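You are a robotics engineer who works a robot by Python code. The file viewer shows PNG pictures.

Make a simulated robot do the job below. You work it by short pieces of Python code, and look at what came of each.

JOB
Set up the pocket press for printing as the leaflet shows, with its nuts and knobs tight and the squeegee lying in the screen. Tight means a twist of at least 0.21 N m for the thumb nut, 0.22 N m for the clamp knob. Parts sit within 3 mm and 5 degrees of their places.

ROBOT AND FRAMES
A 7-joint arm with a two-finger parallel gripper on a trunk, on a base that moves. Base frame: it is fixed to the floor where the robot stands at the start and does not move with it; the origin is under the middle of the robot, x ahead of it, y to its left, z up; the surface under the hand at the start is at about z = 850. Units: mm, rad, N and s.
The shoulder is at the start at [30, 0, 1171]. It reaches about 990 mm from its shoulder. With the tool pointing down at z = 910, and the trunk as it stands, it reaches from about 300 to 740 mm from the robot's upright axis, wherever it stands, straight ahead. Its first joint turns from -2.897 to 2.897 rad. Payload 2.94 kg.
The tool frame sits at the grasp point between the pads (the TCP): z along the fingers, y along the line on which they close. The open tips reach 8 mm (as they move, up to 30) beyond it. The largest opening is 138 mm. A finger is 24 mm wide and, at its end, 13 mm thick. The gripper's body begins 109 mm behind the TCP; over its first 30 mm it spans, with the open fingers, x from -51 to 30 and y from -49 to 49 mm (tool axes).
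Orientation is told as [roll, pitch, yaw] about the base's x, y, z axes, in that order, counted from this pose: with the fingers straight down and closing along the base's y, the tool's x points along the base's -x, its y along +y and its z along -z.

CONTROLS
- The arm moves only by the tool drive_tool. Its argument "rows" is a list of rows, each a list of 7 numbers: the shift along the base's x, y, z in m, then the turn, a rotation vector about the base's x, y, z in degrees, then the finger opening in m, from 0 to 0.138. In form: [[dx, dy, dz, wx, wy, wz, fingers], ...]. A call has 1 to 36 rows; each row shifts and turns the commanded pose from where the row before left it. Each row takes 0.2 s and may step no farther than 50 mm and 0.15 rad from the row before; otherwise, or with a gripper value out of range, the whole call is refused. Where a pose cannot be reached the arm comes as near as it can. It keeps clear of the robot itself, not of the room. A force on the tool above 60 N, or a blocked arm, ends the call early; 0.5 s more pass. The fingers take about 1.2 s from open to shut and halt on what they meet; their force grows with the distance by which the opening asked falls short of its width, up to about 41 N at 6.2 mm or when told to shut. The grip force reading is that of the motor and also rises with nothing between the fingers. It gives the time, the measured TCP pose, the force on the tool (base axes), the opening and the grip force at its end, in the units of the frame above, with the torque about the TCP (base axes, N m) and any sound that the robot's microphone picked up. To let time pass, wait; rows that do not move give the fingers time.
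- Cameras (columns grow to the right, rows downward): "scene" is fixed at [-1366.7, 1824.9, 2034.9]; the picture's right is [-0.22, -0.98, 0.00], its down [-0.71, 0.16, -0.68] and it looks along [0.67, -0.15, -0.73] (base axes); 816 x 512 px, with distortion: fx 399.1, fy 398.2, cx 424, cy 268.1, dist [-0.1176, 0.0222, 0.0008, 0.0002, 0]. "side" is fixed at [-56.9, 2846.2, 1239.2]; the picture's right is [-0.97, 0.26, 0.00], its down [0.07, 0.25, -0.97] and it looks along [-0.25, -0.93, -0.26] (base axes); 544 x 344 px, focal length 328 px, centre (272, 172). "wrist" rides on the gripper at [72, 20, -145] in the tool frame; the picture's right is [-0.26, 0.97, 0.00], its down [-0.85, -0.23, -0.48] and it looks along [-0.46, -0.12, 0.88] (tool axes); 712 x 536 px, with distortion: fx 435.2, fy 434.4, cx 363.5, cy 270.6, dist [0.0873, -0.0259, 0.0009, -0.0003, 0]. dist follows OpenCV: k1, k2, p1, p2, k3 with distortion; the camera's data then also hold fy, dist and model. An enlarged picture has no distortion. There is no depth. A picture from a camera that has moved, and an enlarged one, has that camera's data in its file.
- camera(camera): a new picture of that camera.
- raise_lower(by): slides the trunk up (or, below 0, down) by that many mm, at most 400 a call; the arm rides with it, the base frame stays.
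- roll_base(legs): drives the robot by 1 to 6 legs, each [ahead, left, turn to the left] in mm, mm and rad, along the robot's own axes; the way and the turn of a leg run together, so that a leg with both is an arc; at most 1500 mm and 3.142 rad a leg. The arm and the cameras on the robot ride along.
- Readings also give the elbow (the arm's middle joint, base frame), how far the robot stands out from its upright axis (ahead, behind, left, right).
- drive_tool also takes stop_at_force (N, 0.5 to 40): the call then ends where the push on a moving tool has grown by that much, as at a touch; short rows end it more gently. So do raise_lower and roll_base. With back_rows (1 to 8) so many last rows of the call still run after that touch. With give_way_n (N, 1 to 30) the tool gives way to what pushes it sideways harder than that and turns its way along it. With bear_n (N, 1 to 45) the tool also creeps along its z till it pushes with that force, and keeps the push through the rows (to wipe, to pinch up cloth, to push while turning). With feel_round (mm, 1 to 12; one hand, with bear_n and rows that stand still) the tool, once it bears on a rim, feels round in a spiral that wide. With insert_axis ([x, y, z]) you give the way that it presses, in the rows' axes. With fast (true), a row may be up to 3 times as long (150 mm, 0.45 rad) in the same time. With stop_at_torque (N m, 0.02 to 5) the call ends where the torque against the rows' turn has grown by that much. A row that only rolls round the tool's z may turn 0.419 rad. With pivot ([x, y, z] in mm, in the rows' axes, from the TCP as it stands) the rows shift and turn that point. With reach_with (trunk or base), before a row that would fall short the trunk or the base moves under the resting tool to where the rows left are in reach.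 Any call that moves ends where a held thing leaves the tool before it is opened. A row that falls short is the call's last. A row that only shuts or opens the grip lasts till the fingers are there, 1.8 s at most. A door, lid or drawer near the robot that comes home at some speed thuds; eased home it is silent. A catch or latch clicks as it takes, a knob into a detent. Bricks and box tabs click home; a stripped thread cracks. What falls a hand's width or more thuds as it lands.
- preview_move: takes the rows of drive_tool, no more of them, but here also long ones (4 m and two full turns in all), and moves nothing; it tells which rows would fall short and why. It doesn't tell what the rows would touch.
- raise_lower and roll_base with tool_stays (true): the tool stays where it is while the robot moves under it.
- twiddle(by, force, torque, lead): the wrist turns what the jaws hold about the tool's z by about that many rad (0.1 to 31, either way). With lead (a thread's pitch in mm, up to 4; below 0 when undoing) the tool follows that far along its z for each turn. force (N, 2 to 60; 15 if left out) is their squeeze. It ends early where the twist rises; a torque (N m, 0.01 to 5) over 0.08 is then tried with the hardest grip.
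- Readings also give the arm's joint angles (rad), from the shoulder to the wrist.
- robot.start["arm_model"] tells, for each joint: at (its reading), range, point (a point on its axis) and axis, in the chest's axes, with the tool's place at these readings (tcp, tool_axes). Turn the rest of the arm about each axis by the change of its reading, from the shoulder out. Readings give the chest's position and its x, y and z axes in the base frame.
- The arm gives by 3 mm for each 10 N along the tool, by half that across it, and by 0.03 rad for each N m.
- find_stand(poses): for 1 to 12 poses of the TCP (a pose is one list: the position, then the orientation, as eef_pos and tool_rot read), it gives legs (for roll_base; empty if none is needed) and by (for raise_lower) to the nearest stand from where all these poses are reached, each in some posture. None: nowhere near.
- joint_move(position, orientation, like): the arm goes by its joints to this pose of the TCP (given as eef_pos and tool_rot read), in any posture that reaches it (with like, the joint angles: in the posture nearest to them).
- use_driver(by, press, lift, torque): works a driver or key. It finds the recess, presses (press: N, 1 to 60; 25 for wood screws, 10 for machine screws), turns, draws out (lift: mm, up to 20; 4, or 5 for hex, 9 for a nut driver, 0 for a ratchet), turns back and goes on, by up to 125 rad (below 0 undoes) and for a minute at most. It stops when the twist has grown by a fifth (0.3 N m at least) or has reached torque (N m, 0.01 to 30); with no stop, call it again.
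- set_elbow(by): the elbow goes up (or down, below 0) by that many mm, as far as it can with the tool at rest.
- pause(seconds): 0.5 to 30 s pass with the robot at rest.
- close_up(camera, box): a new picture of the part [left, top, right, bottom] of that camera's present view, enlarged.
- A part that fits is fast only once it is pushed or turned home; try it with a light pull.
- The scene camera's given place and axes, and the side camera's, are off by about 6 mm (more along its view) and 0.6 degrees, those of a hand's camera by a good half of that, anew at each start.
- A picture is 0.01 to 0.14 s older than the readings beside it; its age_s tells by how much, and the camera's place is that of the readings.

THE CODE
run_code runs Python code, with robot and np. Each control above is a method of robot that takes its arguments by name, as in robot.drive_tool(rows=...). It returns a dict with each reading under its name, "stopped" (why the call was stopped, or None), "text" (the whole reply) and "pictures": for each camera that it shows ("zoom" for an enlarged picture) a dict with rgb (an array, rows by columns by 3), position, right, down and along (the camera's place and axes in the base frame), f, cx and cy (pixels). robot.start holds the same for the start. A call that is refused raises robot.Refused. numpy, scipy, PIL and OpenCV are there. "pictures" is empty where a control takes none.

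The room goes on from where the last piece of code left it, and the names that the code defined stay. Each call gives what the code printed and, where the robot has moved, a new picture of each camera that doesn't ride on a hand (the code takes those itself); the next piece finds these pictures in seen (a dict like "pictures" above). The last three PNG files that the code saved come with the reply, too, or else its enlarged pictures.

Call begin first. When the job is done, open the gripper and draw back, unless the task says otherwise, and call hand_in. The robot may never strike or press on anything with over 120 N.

Request:
begin()

```text
The code runs in /workdir/runs/start0.
time: 0.0
eef_pos: [466.4, -71.8, 1104.8]
tool_rot: [0.0, -0.001, -0.001]
wrist_force: [-0.1, -0.7, 0.1]
ft_torque: [0.02, 0.01, 0.0]
gripper_width: 138.1
gripper_force: 0.0
joint angles: [0.454, 0.25, 0.339, 1.829, -0.093, 1.077, -0.08]
elbow: [139.3, -46.0, 1511.2]
trunk travel left (down, up): [-391.0, 62.0]
robot x, y, heading: [0.0, -1.3, -0.003]
stands out: [517.0, 283.0, 283.0, 283.0]
chest position: [0.7, -0.2, 1170.5]
chest axes: [[1.0, 0.0, 0.0], [0.0, 1.0, 0.0], [0.0, 0.0, 1.0]]
at 0 s; pictures: scene, side
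```

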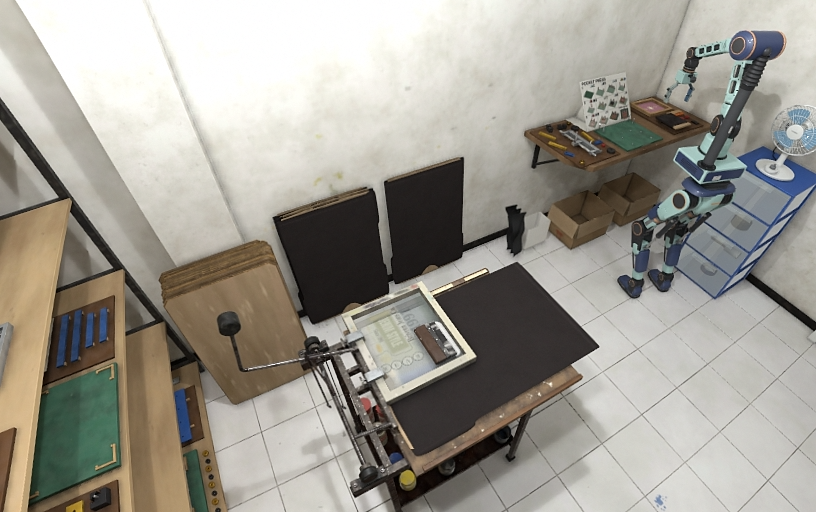

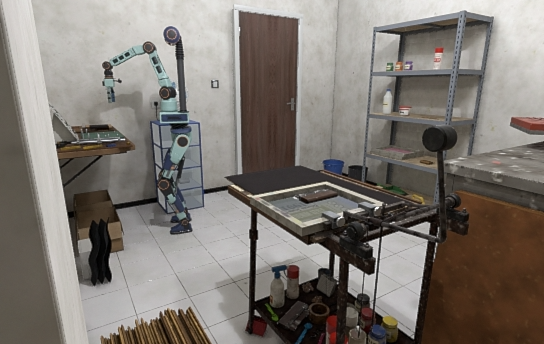

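```python
from PIL import Image
import cv2
r=robot.camera(camera="wrist")
print(r['text'])
Image.fromarray(r['pictures']['wrist']['rgb']).save('w.png')
print({k:v for k,v in r['pictures']['wrist'].items() if k!='rgb'})
z=robot.close_up(camera="scene",box=[520,60,720,185])
Image.fromarray(z['pictures']['zoom']['rgb']).save('z.png')
print(z['pictures']['zoom']['rgb'].shape)
print(robot.start.keys())
print(robot.start['arm_model'])
```

```text
taken
{'position': array([ 393.8,  -52.1, 1248.4]), 'right': array([0.2628, 0.9648, 0.0016]), 'down': array([ 0.8479, -0.2317,  0.4769]), 'along': array([ 0.4606, -0.124 , -0.879 ]), 'f': 435.2, 'cx': 363.5, 'cy': 270.6, 'fy': 434.4, 'dist': array([ 0.0873, -0.0259,  0.0009, -0.0003,  0.    ]), 'model': 'radial', 'age_s': 0.044}
(510, 816, 3)
dict_keys(['stopped', 'text', 'time', 'eef_pos', 'tool_rot', 'wrist_force', 'ft_torque', 'gripper_width', 'gripper_force', 'joint angles', 'elbow', 'trunk travel left (down, up)', 'robot x, y, heading', 'stands out', 'chest position', 'chest axes', 'pictures', 'arm_model'])
{'at': [0.45361, 0.24993, 0.33877, 1.82893, -0.09268, 1.07722, -0.08098], 'range': [[-2.86234, 2.86234], [-1.46608, 2.05949], [-2.56563, 2.56563], [0.03491, 2.56563], [-2.86234, 2.86234], [-2.00713, 2.00713], [-3.00197, 3.00197]], 'point': [[30.0, 0.0, -140.0], [30.0, 0.0, 0.0], [54.0, -11.7, 104.6], [143.1, -42.5, 340.8], [257.3, -54.9, 317.9], [466.3, -71.7, 205.3], [466.4, -71.7, 135.3]], 'axis': [[0.0, 0.0, -1.0], [0.4383, 0.8988, 0.0], [0.2224, -0.1084, 0.9689], [0.1239, 0.9889, 0.0822], [0.8783, -0.0707, -0.4729], [0.0806, 0.9967, 0.0007], [0.0011, 0.0006, -1.0]], 'slides': [False, False, False, False, False, False, False], 'tcp': [466.6, -71.6, -66.7], 'tool_axes': [[-1.0, -0.0002, -0.0011], [-0.0002, 1.0, 0.0006], [0.0011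, 0.0006, -1.0]]}
at 0 s; pictures: w.png, z.png
```

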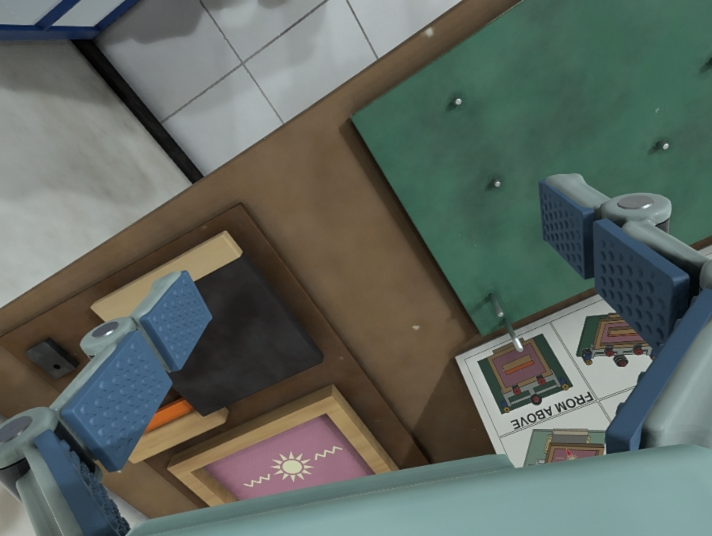

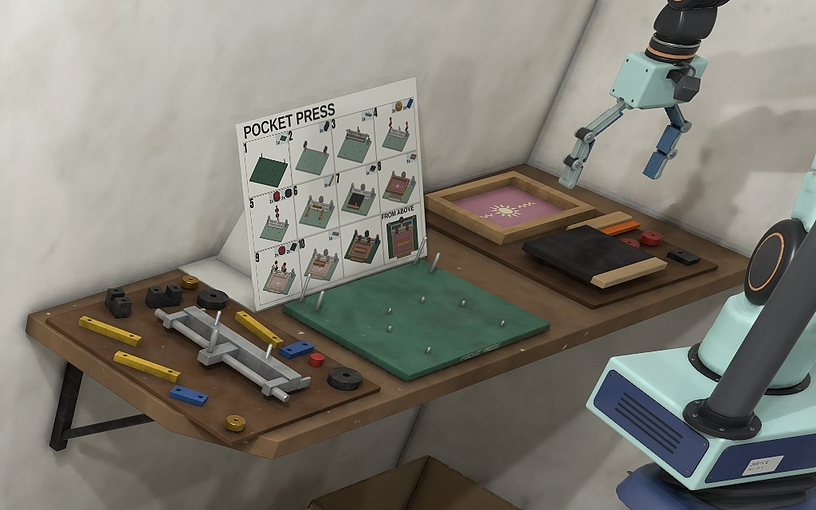

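```python
import time
from scipy.spatial.transform import Rotation as Rot
np.set_printoptions(precision=2,suppress=True,linewidth=160)
def camK(p):
    return np.array([[p['f'],0,p['cx']],[0,p.get('fy',p['f']),p['cy']],[0,0,1.]]), np.array(p.get('dist',np.zeros(5)),float)
def camR(p):
    return np.array([p['right'],p['down'],p['along']],float)
def ray(p,u,v):
    K,d=camK(p)
    n=cv2.undistortPoints(np.array([[[u,v]]],float),K,d)[0,0]
    w=camR(p).T@np.array([n[0],n[1],1.]); return w/np.linalg.norm(w)
def onz(p,u,v,z):
    w=ray(p,u,v); o=np.array(p['position'],float); return o+w*(z-o[2])/w[2]
def proj(p,X):
    X=np.atleast_2d(np.array(X,float)); K,d=camK(p)
    c=(X-np.array(p['position']))@camR(p).T
    x=c[:,0]/c[:,2]; y=c[:,1]/c[:,2]; r2=x*x+y*y
    k=1+d[0]*r2+d[1]*r2*r2+d[4]*r2**3
    xd=x*k+2*d[2]*x*y+d[3]*(r2+2*x*x); yd=y*k+d[2]*(r2+2*y*y)+2*d[3]*x*y
    out=np.stack([K[0,0]*xd+K[0,2],K[1,1]*yd+K[1,2]],1)
    out[(c[:,2]<=0)|(r2>2.0)]=-1e4
    return out
def tri(obs):
    A=np.zeros((3,3));b=np.zeros(3)
    for p,u,v in obs:
        w=ray(p,u,v);M=np.eye(3)-np.outer(w,w);A+=M;b+=M@np.array(p['position'])
    X=np.linalg.solve(A,b)
    return X,[float(np.linalg.norm(proj(p,X)[0]-[u,v])) for p,u,v in obs]
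w0=r['pictures']['wrist']
for uv in [(0,305),(200,180),(470,0)]: print(onz(w0,*uv,850))
for uv in [(352,118),(483,336),(525,0),(600,290)]: print(onz(w0,*uv,862))
for uv in [(456,356),(600,297)]: print(onz(w0,*uv,850))
sc=robot.start['pictures']['scene']
for uv in [(520+26/4.08,60+315/4.08),(520+275/4.08,60+443/4.08),(520+750/4.08,60+258/4.08),(520+527/4.08,60+165/4.08),(520+257/4.08,60+311/4.08),(520+427/4.08,60+258/4.08)]: print('s',onz(sc,*uv,850))
```

```text
[ 542.19 -482.19  850.  ]
[ 470.77 -228.75  850.  ]
[397.35  31.61 850.  ]
[452.45 -77.46 862.  ]
[709.04  -2.23 862.  ]
[408.49  67.73 862.  ]
[680.91 118.6  862.  ]
[739.39 -34.65 850.  ]
[698.7  123.71 850.  ]
s [654.72 741.46 850.  ]
s [264.13 540.81 850.  ]
s [ 659.   -621.99  850.  ]
s [1042.36 -430.84  850.  ]
s [606.87 379.1  850.  ]
s [728.42  -5.55 850.  ]
at 0 s; pictures: none, as the robot has not moved
```

```python
R0=np.diag([-1.,1,-1])
S={'r':robot.start,'g':0.138}
def Rof(rpy): return Rot.from_euler('xyz',rpy).as_matrix()@R0
def rpyof(R): return Rot.from_matrix(R@R0.T).as_euler('xyz')
def Rz(d): return Rot.from_euler('z',d,degrees=True).as_matrix()
def Ry(d): return Rot.from_euler('y',d,degrees=True).as_matrix()
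def Rx(d): return Rot.from_euler('x',d,degrees=True).as_matrix()
def pose(): return np.array(S['r']['eef_pos'],float),Rof(S['r']['tool_rot'])
def upd(r,show=True):
    S['r']=r
    if show:
        print('t',r['time'],'pos',r['eef_pos'],'rot',np.degrees(r['tool_rot']).round(1),'F',r['wrist_force'],'T',r['ft_torque'],'w',r['gripper_width'],'gf',r['gripper_force'],'STOP:' if r['stopped'] else '',r['stopped'] or '')
        known=('time:','eef_pos','tool_rot','wrist_force:','ft_torque','gripper_width','gripper_force','joint angles','elbow','trunk travel','robot x','stands out','chest p','chest a')
        ex=[l for l in r['text'].split('\n') if not l.startswith(known)]
        if ex: print('   >',' | '.join(ex))
    return r
def mkrows(dp,dR,g,step=35,astep=7):
    rv=Rot.from_matrix(dR).as_rotvec(degrees=True)
    n=int(max(1,np.ceil(np.linalg.norm(dp)/step),np.ceil(np.linalg.norm(rv)/astep)))
    return [list(np.array(dp)/n/1000)+list(rv/n)+[g] for _ in range(n)]
def drive(rows,show=True,**k):
    rows=[[float(x) for x in r_] for r_ in rows]
    r=None
    for i in range(0,len(rows),36):
        r=robot.drive_tool(rows=rows[i:i+36],**k); upd(r,show)
        if r['stopped']: break
    S['g']=rows[-1][6]
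    return r
def goto(p=None,R=None,g=None,step=35,astep=7,show=True,**k):
    p0,Rc=pose()
    if p is None: p=p0
    if R is None: R=Rc
    if g is None: g=S['g']
    return drive(mkrows(np.array(p,float)-p0,R@Rc.T,g,step,astep),show,**k)
def prev(p,R,g=None):
    p0,Rc=pose()
    rows=mkrows(np.array(p,float)-p0,R@Rc.T,S['g'] if g is None else g,45,8)
    r=robot.preview_move(rows=[[float(x) for x in q] for q in rows[:36]]); print(r['text']); return r
PICS={}
def snap(name,save=True,rot=True):
    r=robot.camera(camera='wrist'); p=r['pictures']['wrist']; p['tcp']=pose(); PICS[name]=p
    if save: Image.fromarray(p['rgb']).save(name+'.png')
    return p
def zoom(name,box,cam='wrist',flip=False,save=True):
    r=robot.close_up(camera=cam,box=[float(b) for b in box]); p=r['pictures']['zoom']; PICS[name]=p
    if save: Image.fromarray(p['rgb'][::-1,::-1] if flip else p['rgb']).save(name+'.png')
    return p
TA=15.8
Rt=Rz(31)@Ry(-50)@R0
print(Rt[:,2])
prev([470,130,1120],Rt)
```

```text
[ 0.66  0.39 -0.64]
every row is in reach
at 0 s; pictures: scene, side
```

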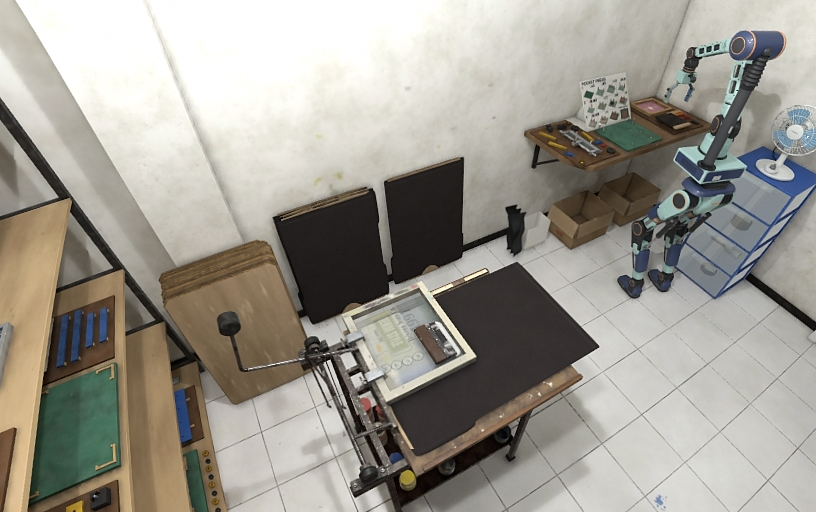

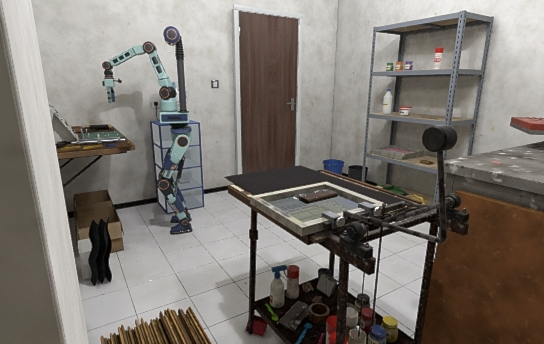

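```python
CAM=np.array([72,20,-145.])
def camtool():
    p,R=w0['tcp'] if 'tcp' in w0 else (np.array(robot.start['eef_pos']),Rof(robot.start['tool_rot']))
    return R.T@(np.array(w0['position'])-p), R.T@camR(w0).T
cpos,cR=camtool(); print(cpos,cR)
def tool_for_cam(cp,az,el):
    # camera at cp, looking azimuth az, el degrees below the horizon; picture upside down but level
    a=np.radians(az);e=np.radians(el)
    al=np.array([np.cos(a)*np.cos(e),np.sin(a)*np.cos(e),-np.sin(e)])
    ri=np.array([-np.sin(a),np.cos(a),0]); dn=np.cross(al,ri)
    C=np.stack([ri,dn,al],1); R=C@cR.T
    return np.array(cp)-R@cpos,R
p,R=tool_for_cam([420,100,1190],TA,18); print(p,np.degrees(rpyof(R)))
prev(p,R)
goto(p,R)
pp=snap('l0',save=False); Image.fromarray(pp['rgb'][::-1,::-1]).save('l0.png')
```

```text
[  72.48   19.63 -143.67] [[-0.26 -0.85 -0.46]
 [ 0.97 -0.23 -0.12]
 [-0.   -0.48  0.88]]
[ 567.69  141.63 1137.66] [-14.06 -41.68  36.32]
every row is in reach
t 2.1 pos [567.7, 142.3, 1137.2] rot [-14.  -41.7  36.4] F [-0.4, -1.0, -0.8] T [0.02, 0.03, 0.01] w 138.1 gf 0.1  
   > joints allow a turn about the tool's z of: [4.363, -3.84]
at 2 s; pictures: scene, side, l0.png
```

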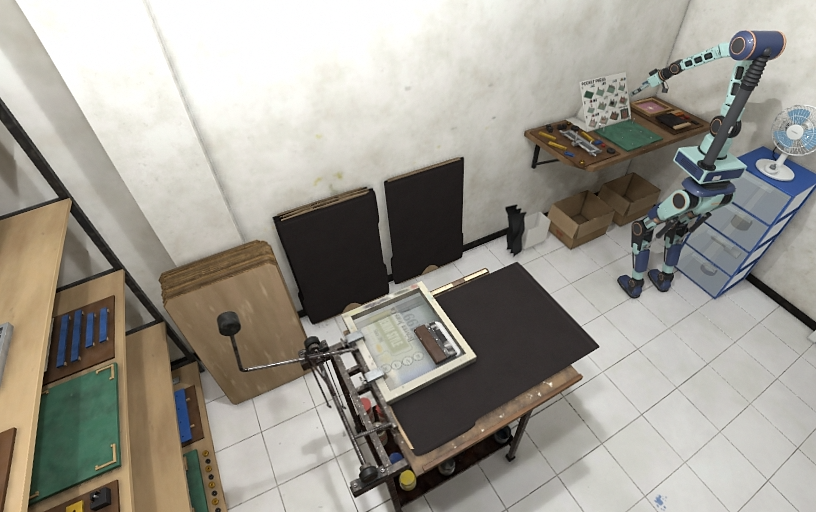

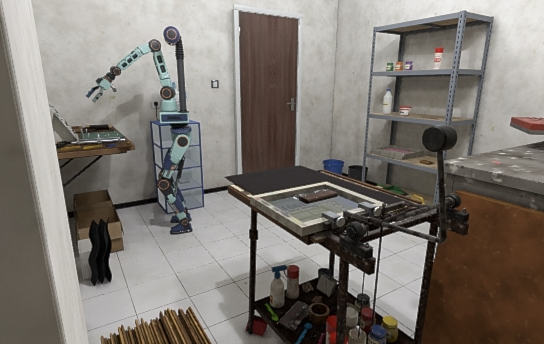

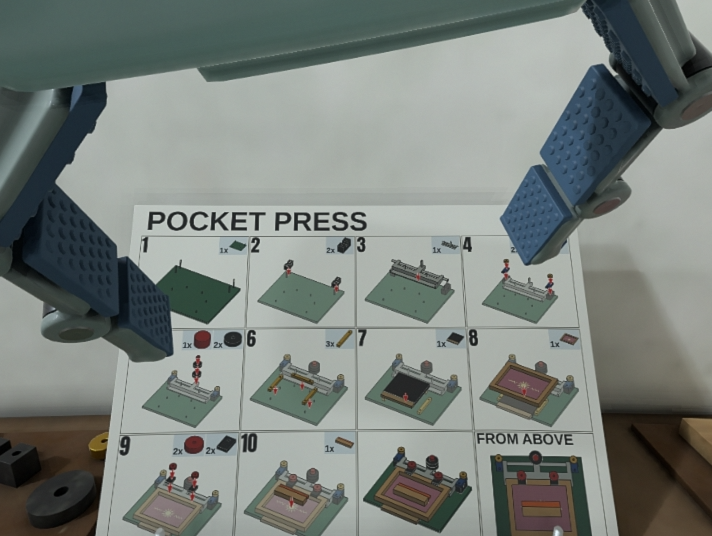

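```python
p,R=tool_for_cam([440,105,1190],TA,27)
goto(p,R)
pp=snap('l1',save=False); Image.fromarray(pp['rgb'][::-1,::-1]).save('l1.png')
def fz(name,box):
    # box in flipped picture
    l,t,r_,b=box
    return zoom(name,[712-r_,536-b,712-l,536-t],flip=True)
```

```text
t 3.0 pos [578.4, 143.3, 1115.0] rot [-10.2 -33.3  34. ] F [0.5, -0.2, -0.6] T [-0.01, -0.03, 0.03] w 138.1 gf 0.0  
   > joints allow a turn about the tool's z of: [4.189, -3.665]
at 3 s; pictures: scene, side, l1.png
```

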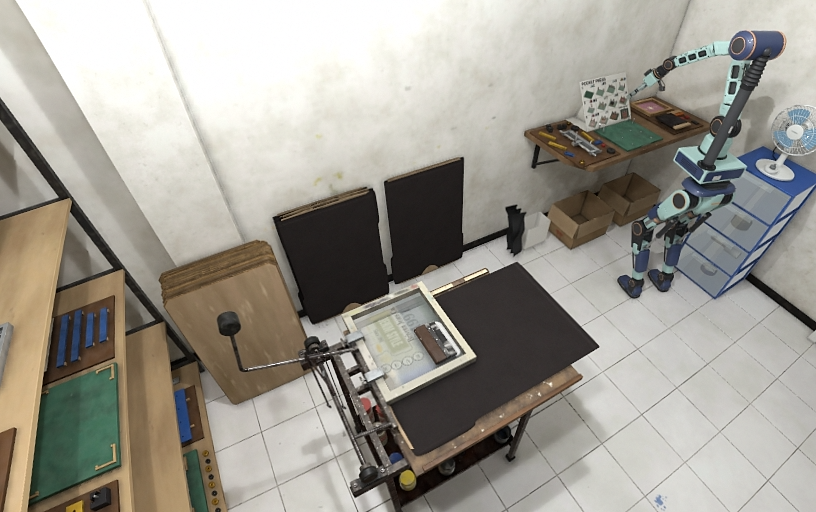

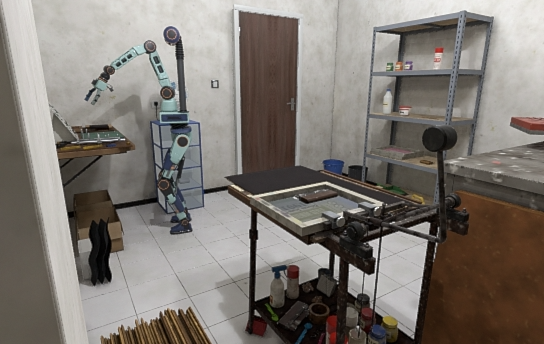

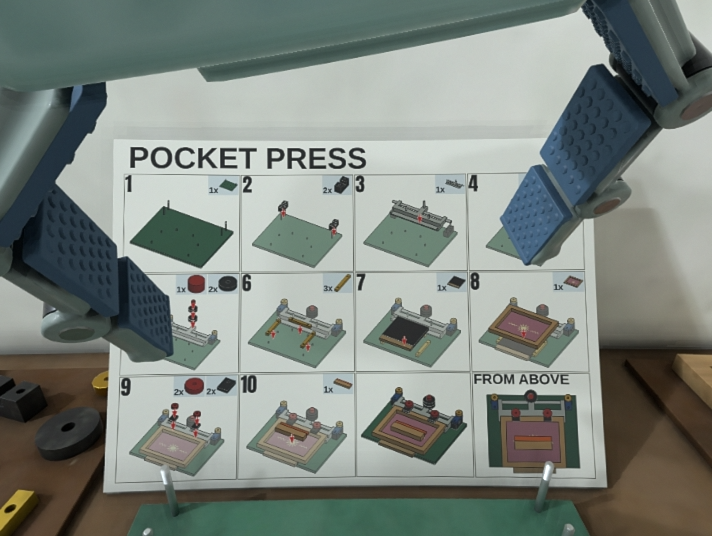

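```python
fz('p1',[120,170,245,272]);fz('p2',[235,170,360,272]);fz('p3',[350,170,475,272])
```

```text
at 3 s; pictures: p1.png, p2.png, p3.png
```

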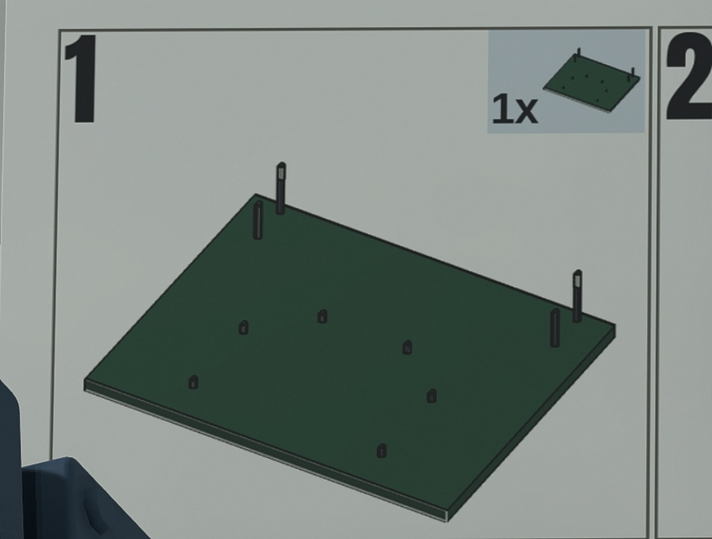

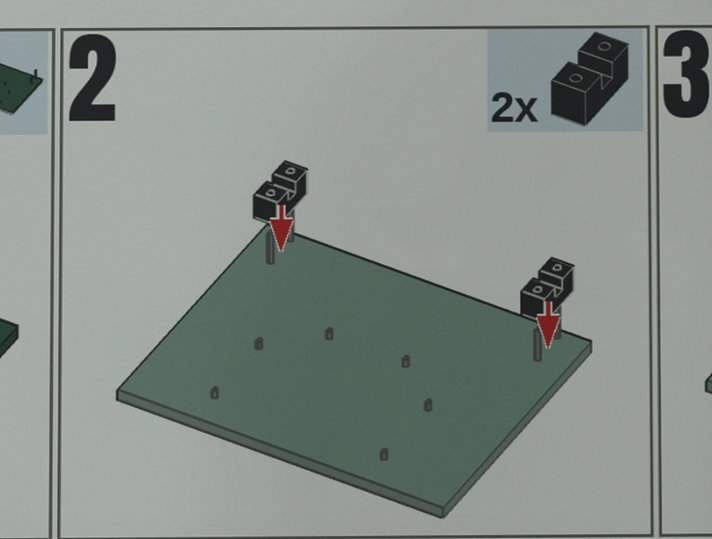

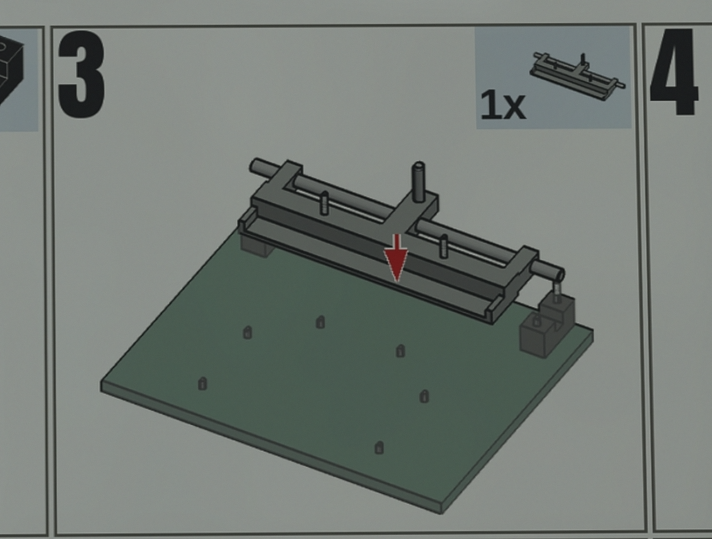

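```python
fz('p6',[235,270,360,372]);fz('p7',[350,270,475,372]);fz('p8',[467,270,592,372])
```

```text
at 3 s; pictures: p6.png, p7.png, p8.png
```

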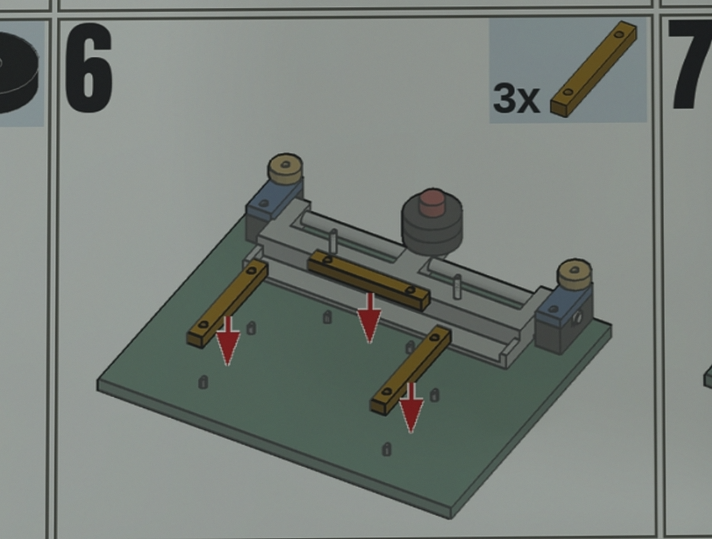

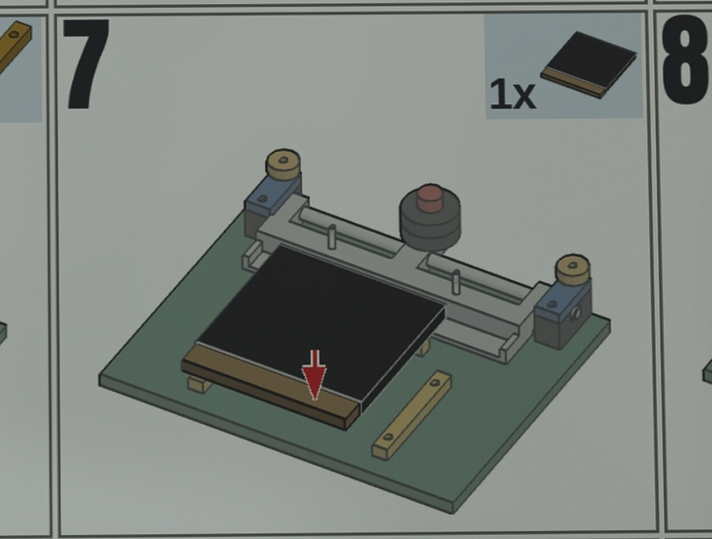

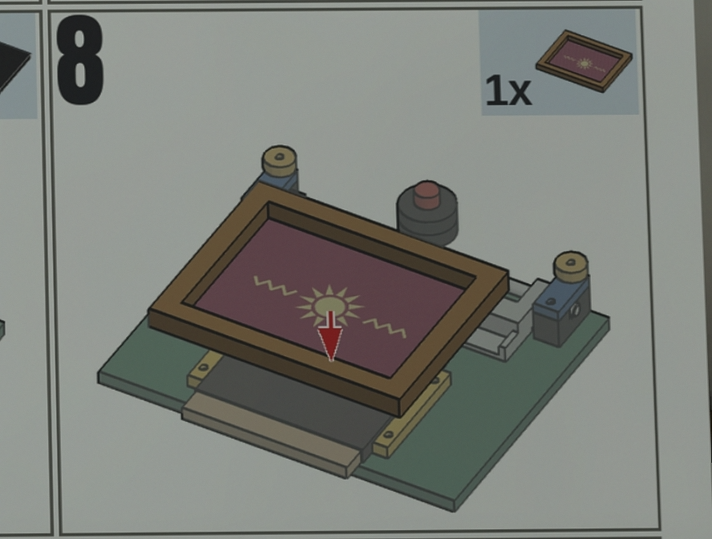

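```python
fz('p9',[115,372,245,480]);fz('p10',[232,372,362,480]);fz('p11',[350,372,480,480])
```

```text
at 3 s; pictures: p9.png, p10.png, p11.png
```

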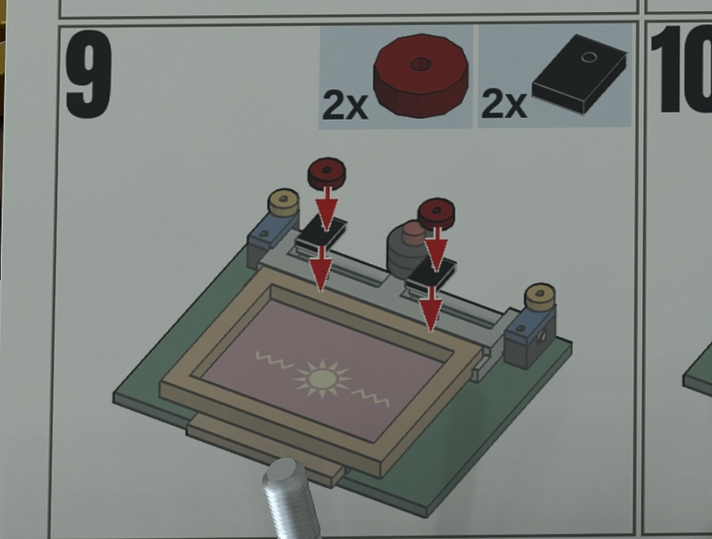

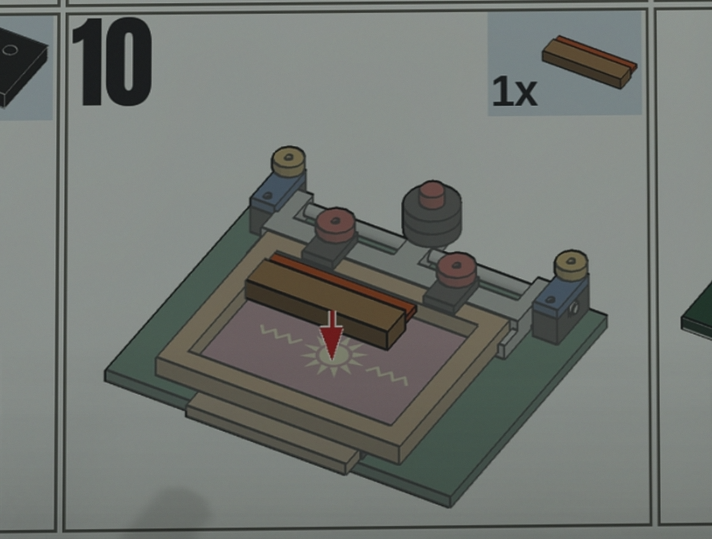

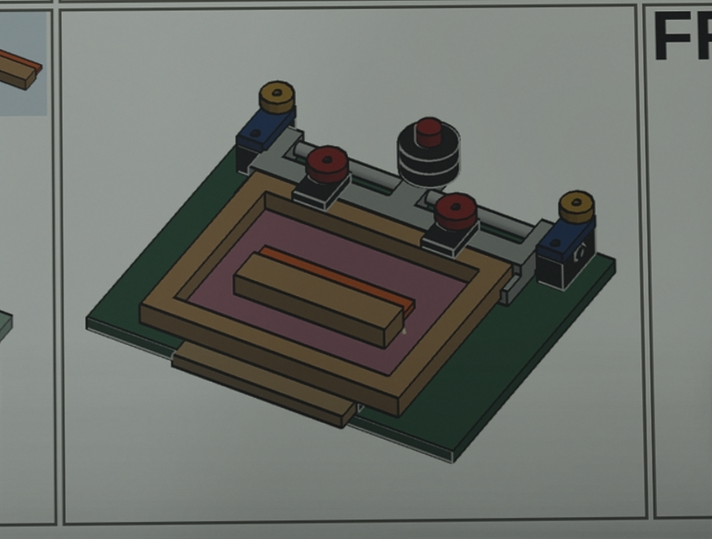

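```python
fz('p12',[470,372,600,480])
p,R=tool_for_cam([450,108,1190],TA,10)
goto(p,R)
pp=snap('l2',save=False); Image.fromarray(pp['rgb'][::-1,::-1]).save('l2.png')
```

```text
t 4.1 pos [603.0, 151.3, 1158.9] rot [-18.2 -49.1  39.2] F [0.1, -0.2, -0.9] T [0.03, -0.01, 0.02] w 138.1 gf 0.0  
   > joints allow a turn about the tool's z of: [4.712, -4.189]
at 4 s; pictures: scene, side, p12.png, l2.png
```

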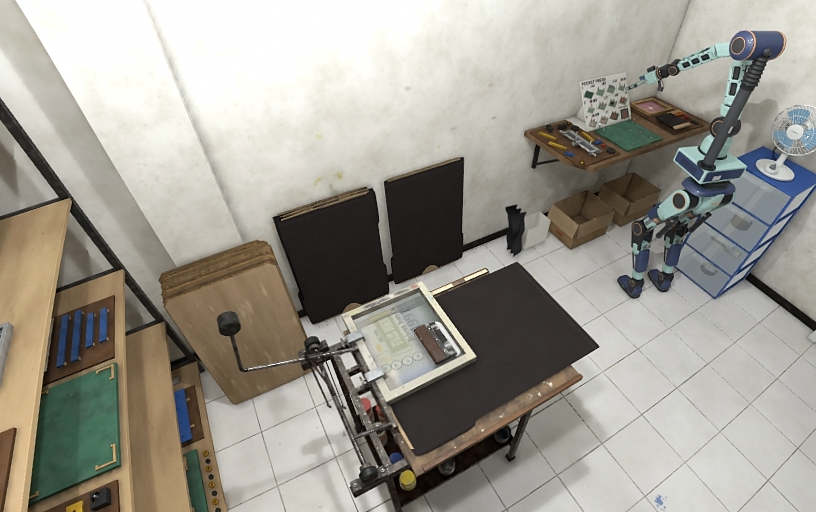

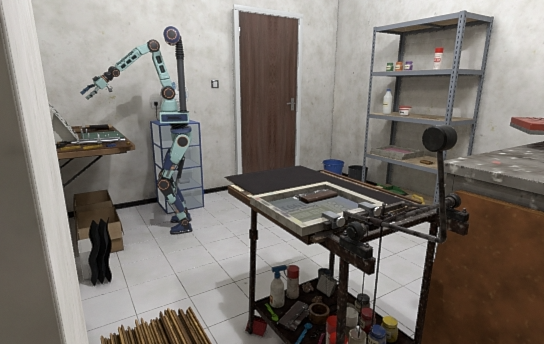

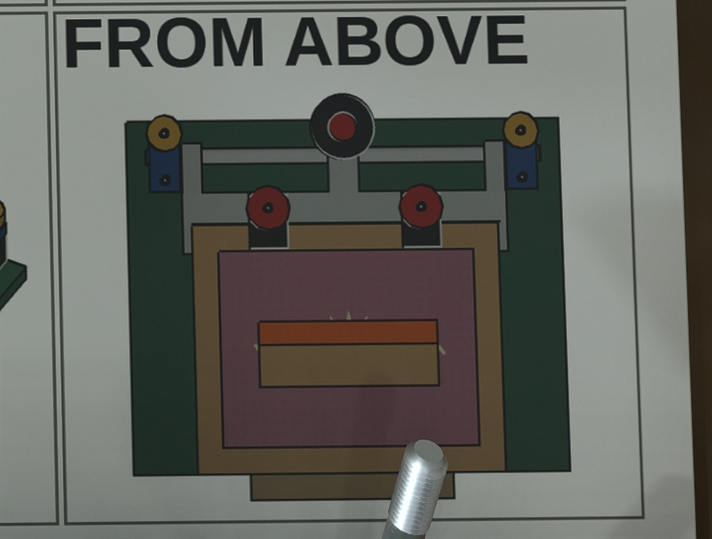

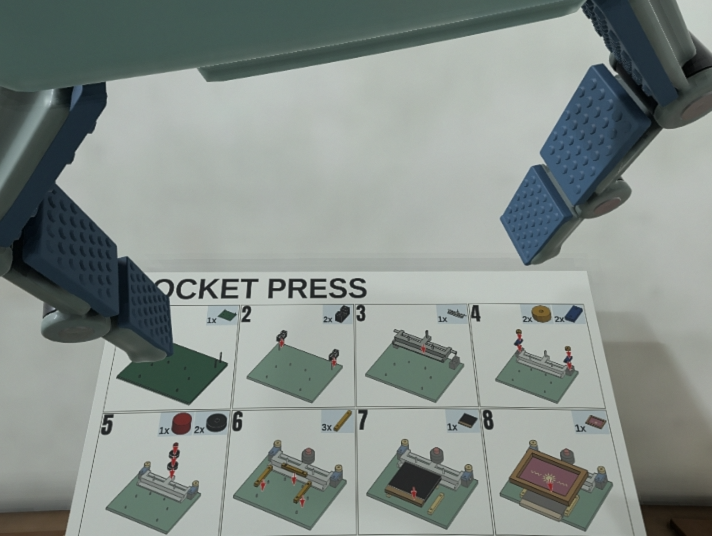

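```python
fz('p4',[468,300,610,412]);fz('p5',[85,408,245,536]);fz('p3b',[375,315,475,390])
```

```text
at 4 s; pictures: p4.png, p5.png, p3b.png
```

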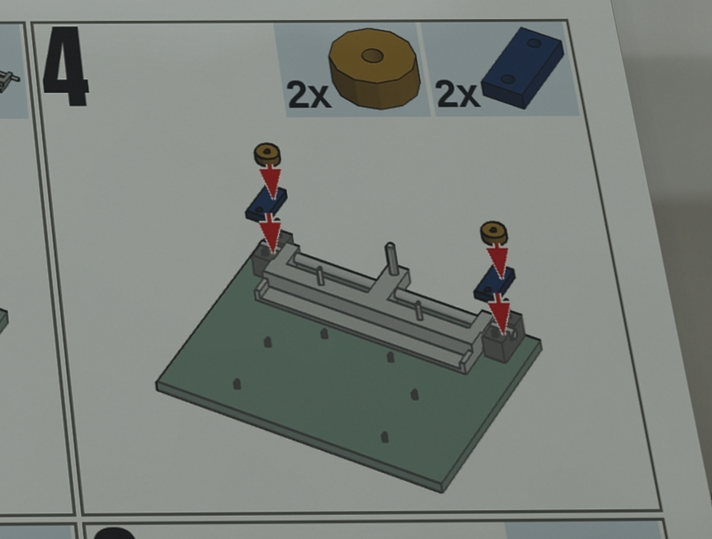

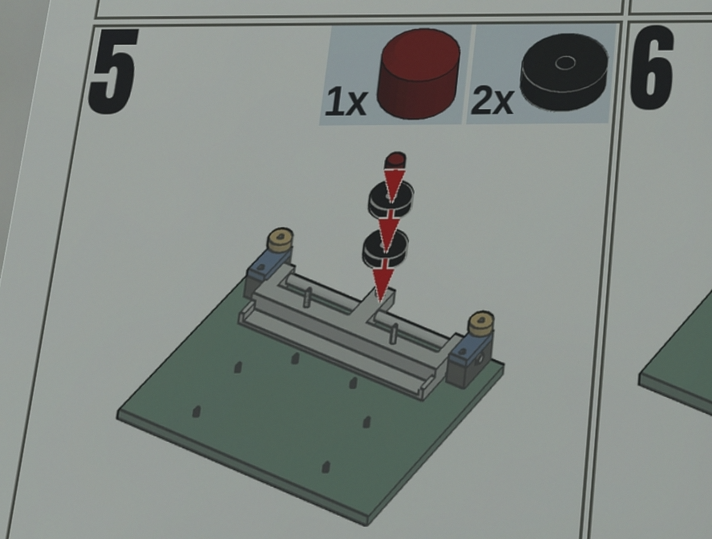

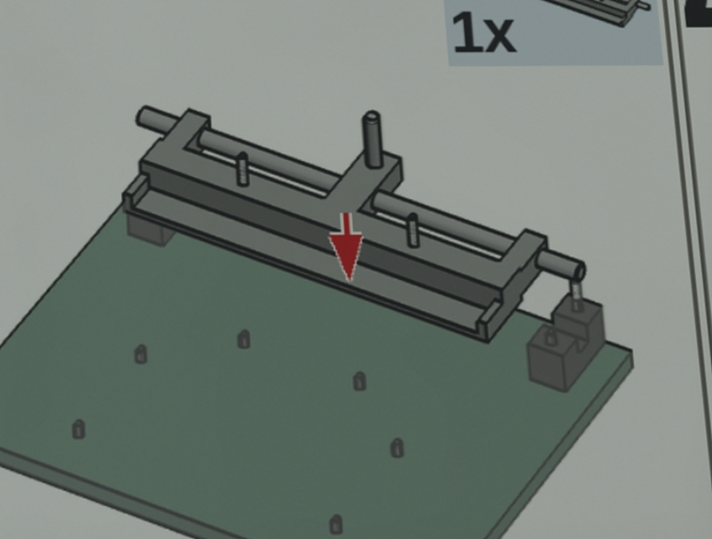

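```python
from PIL import ImageDraw
def T2B(u,v,z=None):
    a=np.radians(TA); x=u*np.cos(a)-v*np.sin(a); y=u*np.sin(a)+v*np.cos(a)
    return np.array([x,y] if z is None else [x,y,z])
def B2T(P):
    P=np.array(P,float); return P@Rz(TA)
def ortho(p,z,uc,vc,hu,hv,s=2,name='o',grid=20,marks=[],save=True):
    # top view: up = +u, left = +v
    W=int(2*hv*s);H=int(2*hu*s)
    jj,ii=np.meshgrid(np.arange(W),np.arange(H))
    U=uc+hu-ii/s; V=vc+hv-jj/s
    P=np.stack([U.ravel(),V.ravel(),np.full(U.size,z)],1)@Rz(TA).T
    q=proj(p,P).astype(np.float32)
    im=cv2.remap(p['rgb'],q[:,0].reshape(H,W),q[:,1].reshape(H,W),cv2.INTER_CUBIC)
    if not save: return im
    I=Image.fromarray(im); d=ImageDraw.Draw(I,'RGBA')
    if grid:
        for u in np.arange(np.ceil((uc-hu)/grid)*grid,uc+hu,grid):
            y=(uc+hu-u)*s; d.line([(0,y),(W,y)],fill=(255,255,255,50)); d.text((2,y),'%d'%u,fill=(255,255,0,255))
        for v in np.arange(np.ceil((vc-hv)/grid)*grid,vc+hv,grid):
            x=(vc+hv-v)*s; d.line([(x,0),(x,H)],fill=(255,255,255,50)); d.text((x+1,2),'%d'%v,fill=(0,255,255,255))
    for m in marks:
        x=(vc+hv-m[1])*s;y=(uc+hu-m[0])*s
        d.line([(x-6,y),(x+6,y)],fill=(255,0,255,255));d.line([(x,y-6),(x,y+6)],fill=(255,0,255,255))
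        if len(m)>2: d.ellipse([x-m[2]*s,y-m[2]*s,x+m[2]*s,y+m[2]*s],outline=(255,0,255,255))
    I.save(name+'.png'); return im
def fsnap(name):
    pp=snap(name,save=False); Image.fromarray(pp['rgb'][::-1,::-1]).save(name+'.png'); return pp
print(B2T([452,-77,0]),B2T([709,-2,0]),B2T([607,379,0]),B2T([264,540,0]),B2T([659,-622,0]))
p,R=tool_for_cam(T2B(480,-30,1260),TA,70); print(p)
goto(p,R)
pp=fsnap('b0')
ortho(pp,862,560,-30,200,220,2,'o')
```

```text
[ 413.96 -197.16    0.  ] [ 681.67 -194.97    0.  ] [687.26 199.41   0.  ] [401.06 447.72   0.  ] [ 464.74 -777.93    0.  ]
[ 521.29  116.17 1106.86]
t 6.6 pos [519.4, 117.5, 1108.1] rot [ 1.9  8.3 31.1] F [0.1, -0.4, -0.2] T [-0.03, -0.01, 0.01] w 138.1 gf 0.0  
   > joints allow a turn about the tool's z of: [3.491, -3.491]
at 7 s; pictures: scene, side, b0.png, o.png
```

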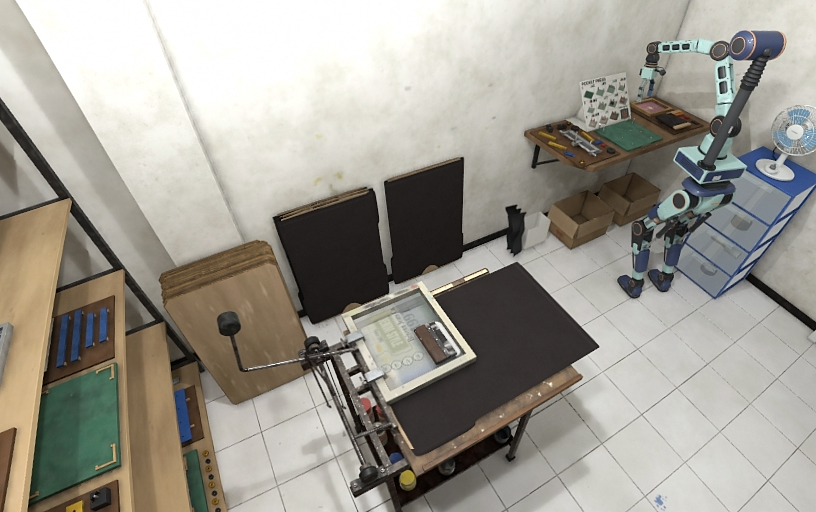

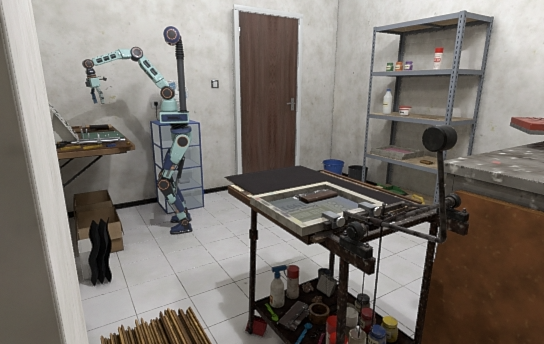

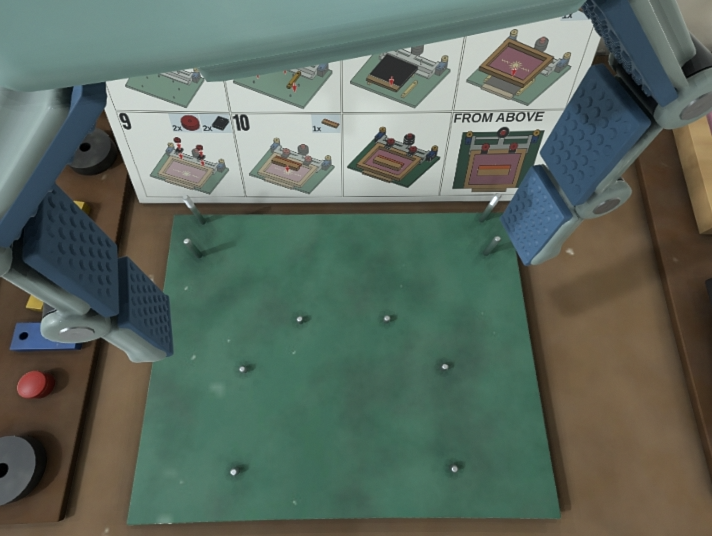

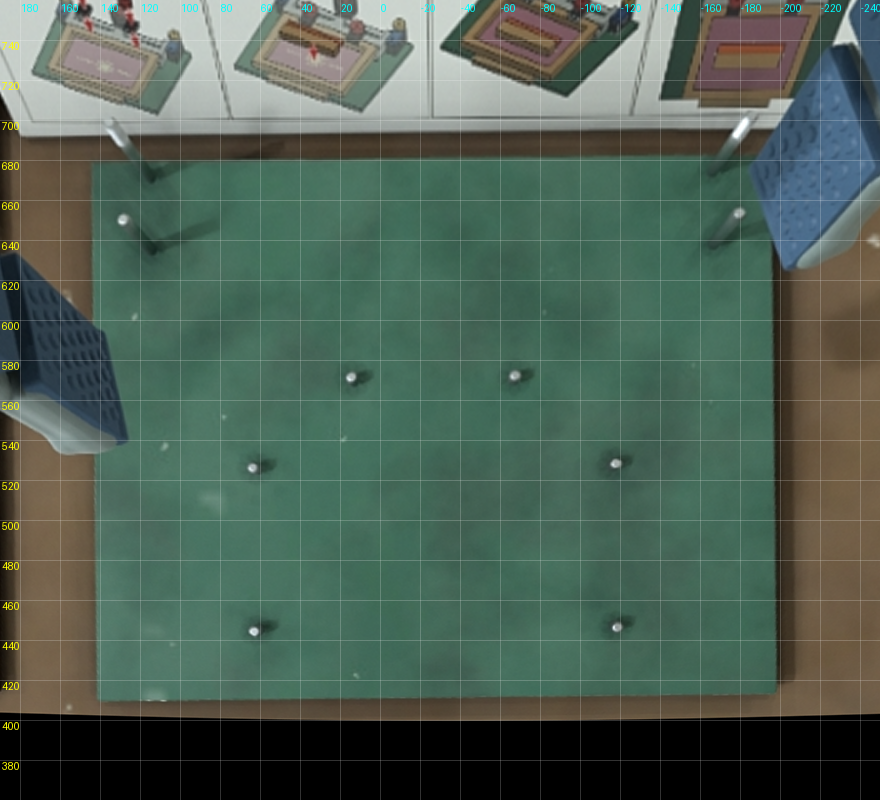

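```python
p,R=tool_for_cam(T2B(470,330,1260),TA,72); print(p)
prev(p,R)
goto(p,R)
pp=fsnap('t0')
ortho(pp,865,570,340,200,220,2,'o')
```

```text
[ 408.47  458.38 1105.1 ]
every row is in reach
t 9.2 pos [410.1, 456.8, 1102.6] rot [ 2.4 10.2 31.6] F [-0.4, 0.0, -0.5] T [0.04, -0.03, -0.01] w 138.1 gf 0.0  
   > joints allow a turn about the tool's z of: [2.793, -3.665]
at 9 s; pictures: scene, side, t0.png, o.png
```

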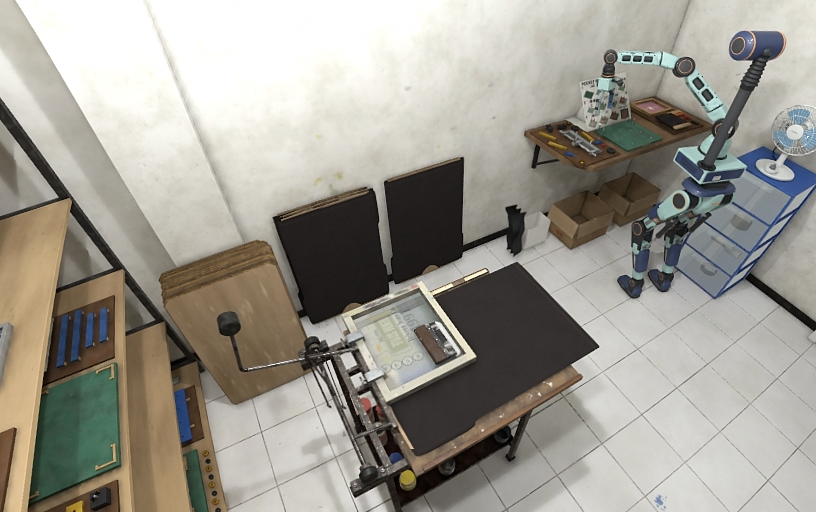

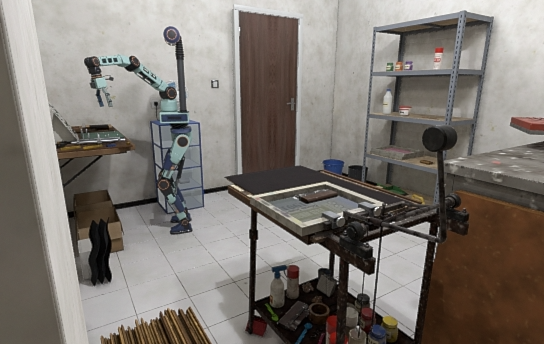

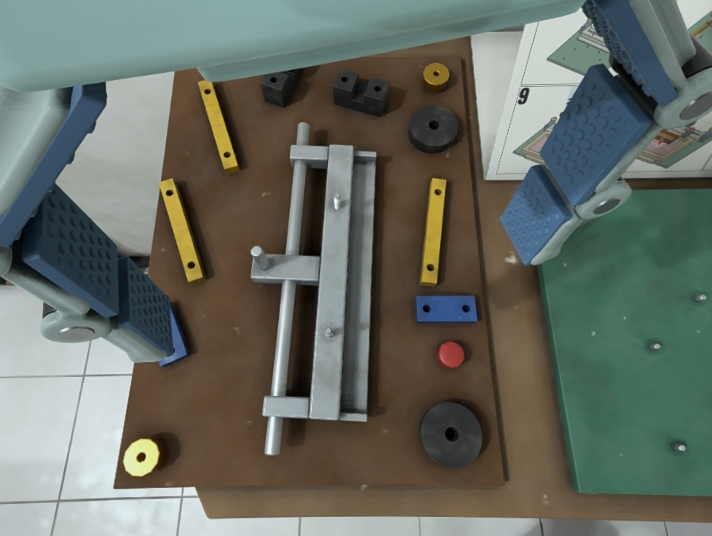

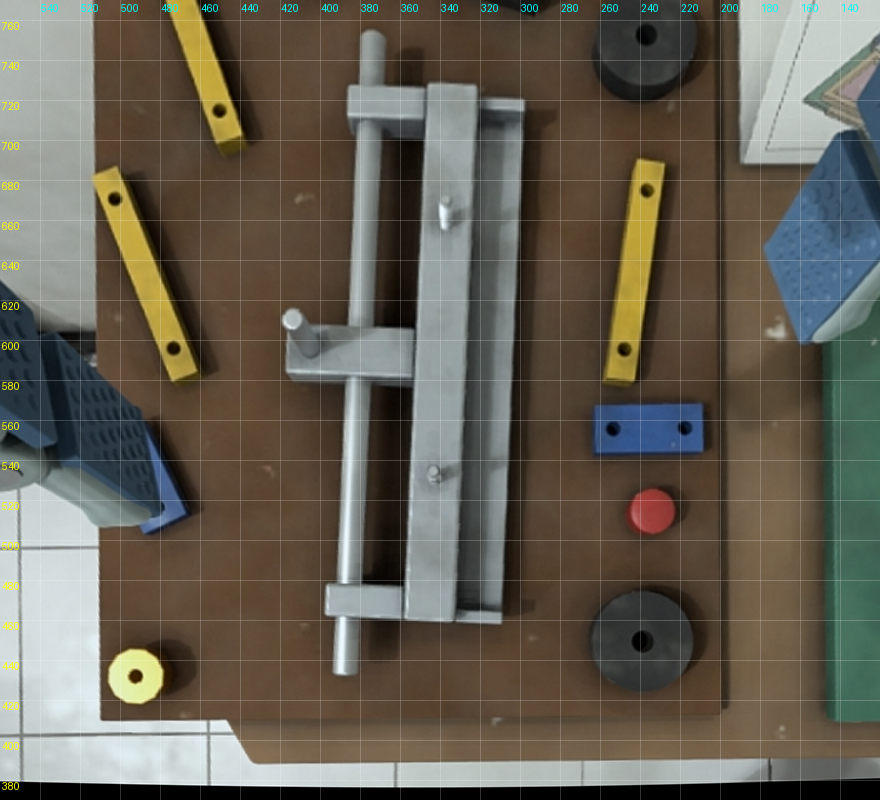

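```python
p,R=tool_for_cam(T2B(560,340,1260),TA,55); print(p)
prev(p,R)
goto(p,R)
pp=fsnap('t1')
ortho(pp,865,700,360,160,200,2.2,'o')
```

```text
[ 533.92  504.27 1125.86]
would fall short: row 3 (row 3: the arm is stretched; short by 20.0 mm and 0.035 rad; the last pose is in reach with the trunk moved by 50.0 mm; with reach_with the robot looks for a place from which the rows are in reach)
t 10.4 pos [516.2, 496.9, 1123.3] rot [-0.6 -4.4 31.1] F [0.5, -0.3, -0.1] T [0.02, 0.03, 0.0] w 138.1 gf 0.1  
   > out of reach, approached as far as the arm can: row 4 (row 4: the arm is stretched; short by 18.0 mm and 0.035 rad) | joints allow a turn about the tool's z of: [2.618, -3.316]
at 10 s; pictures: scene, side, t1.png, o.png
```

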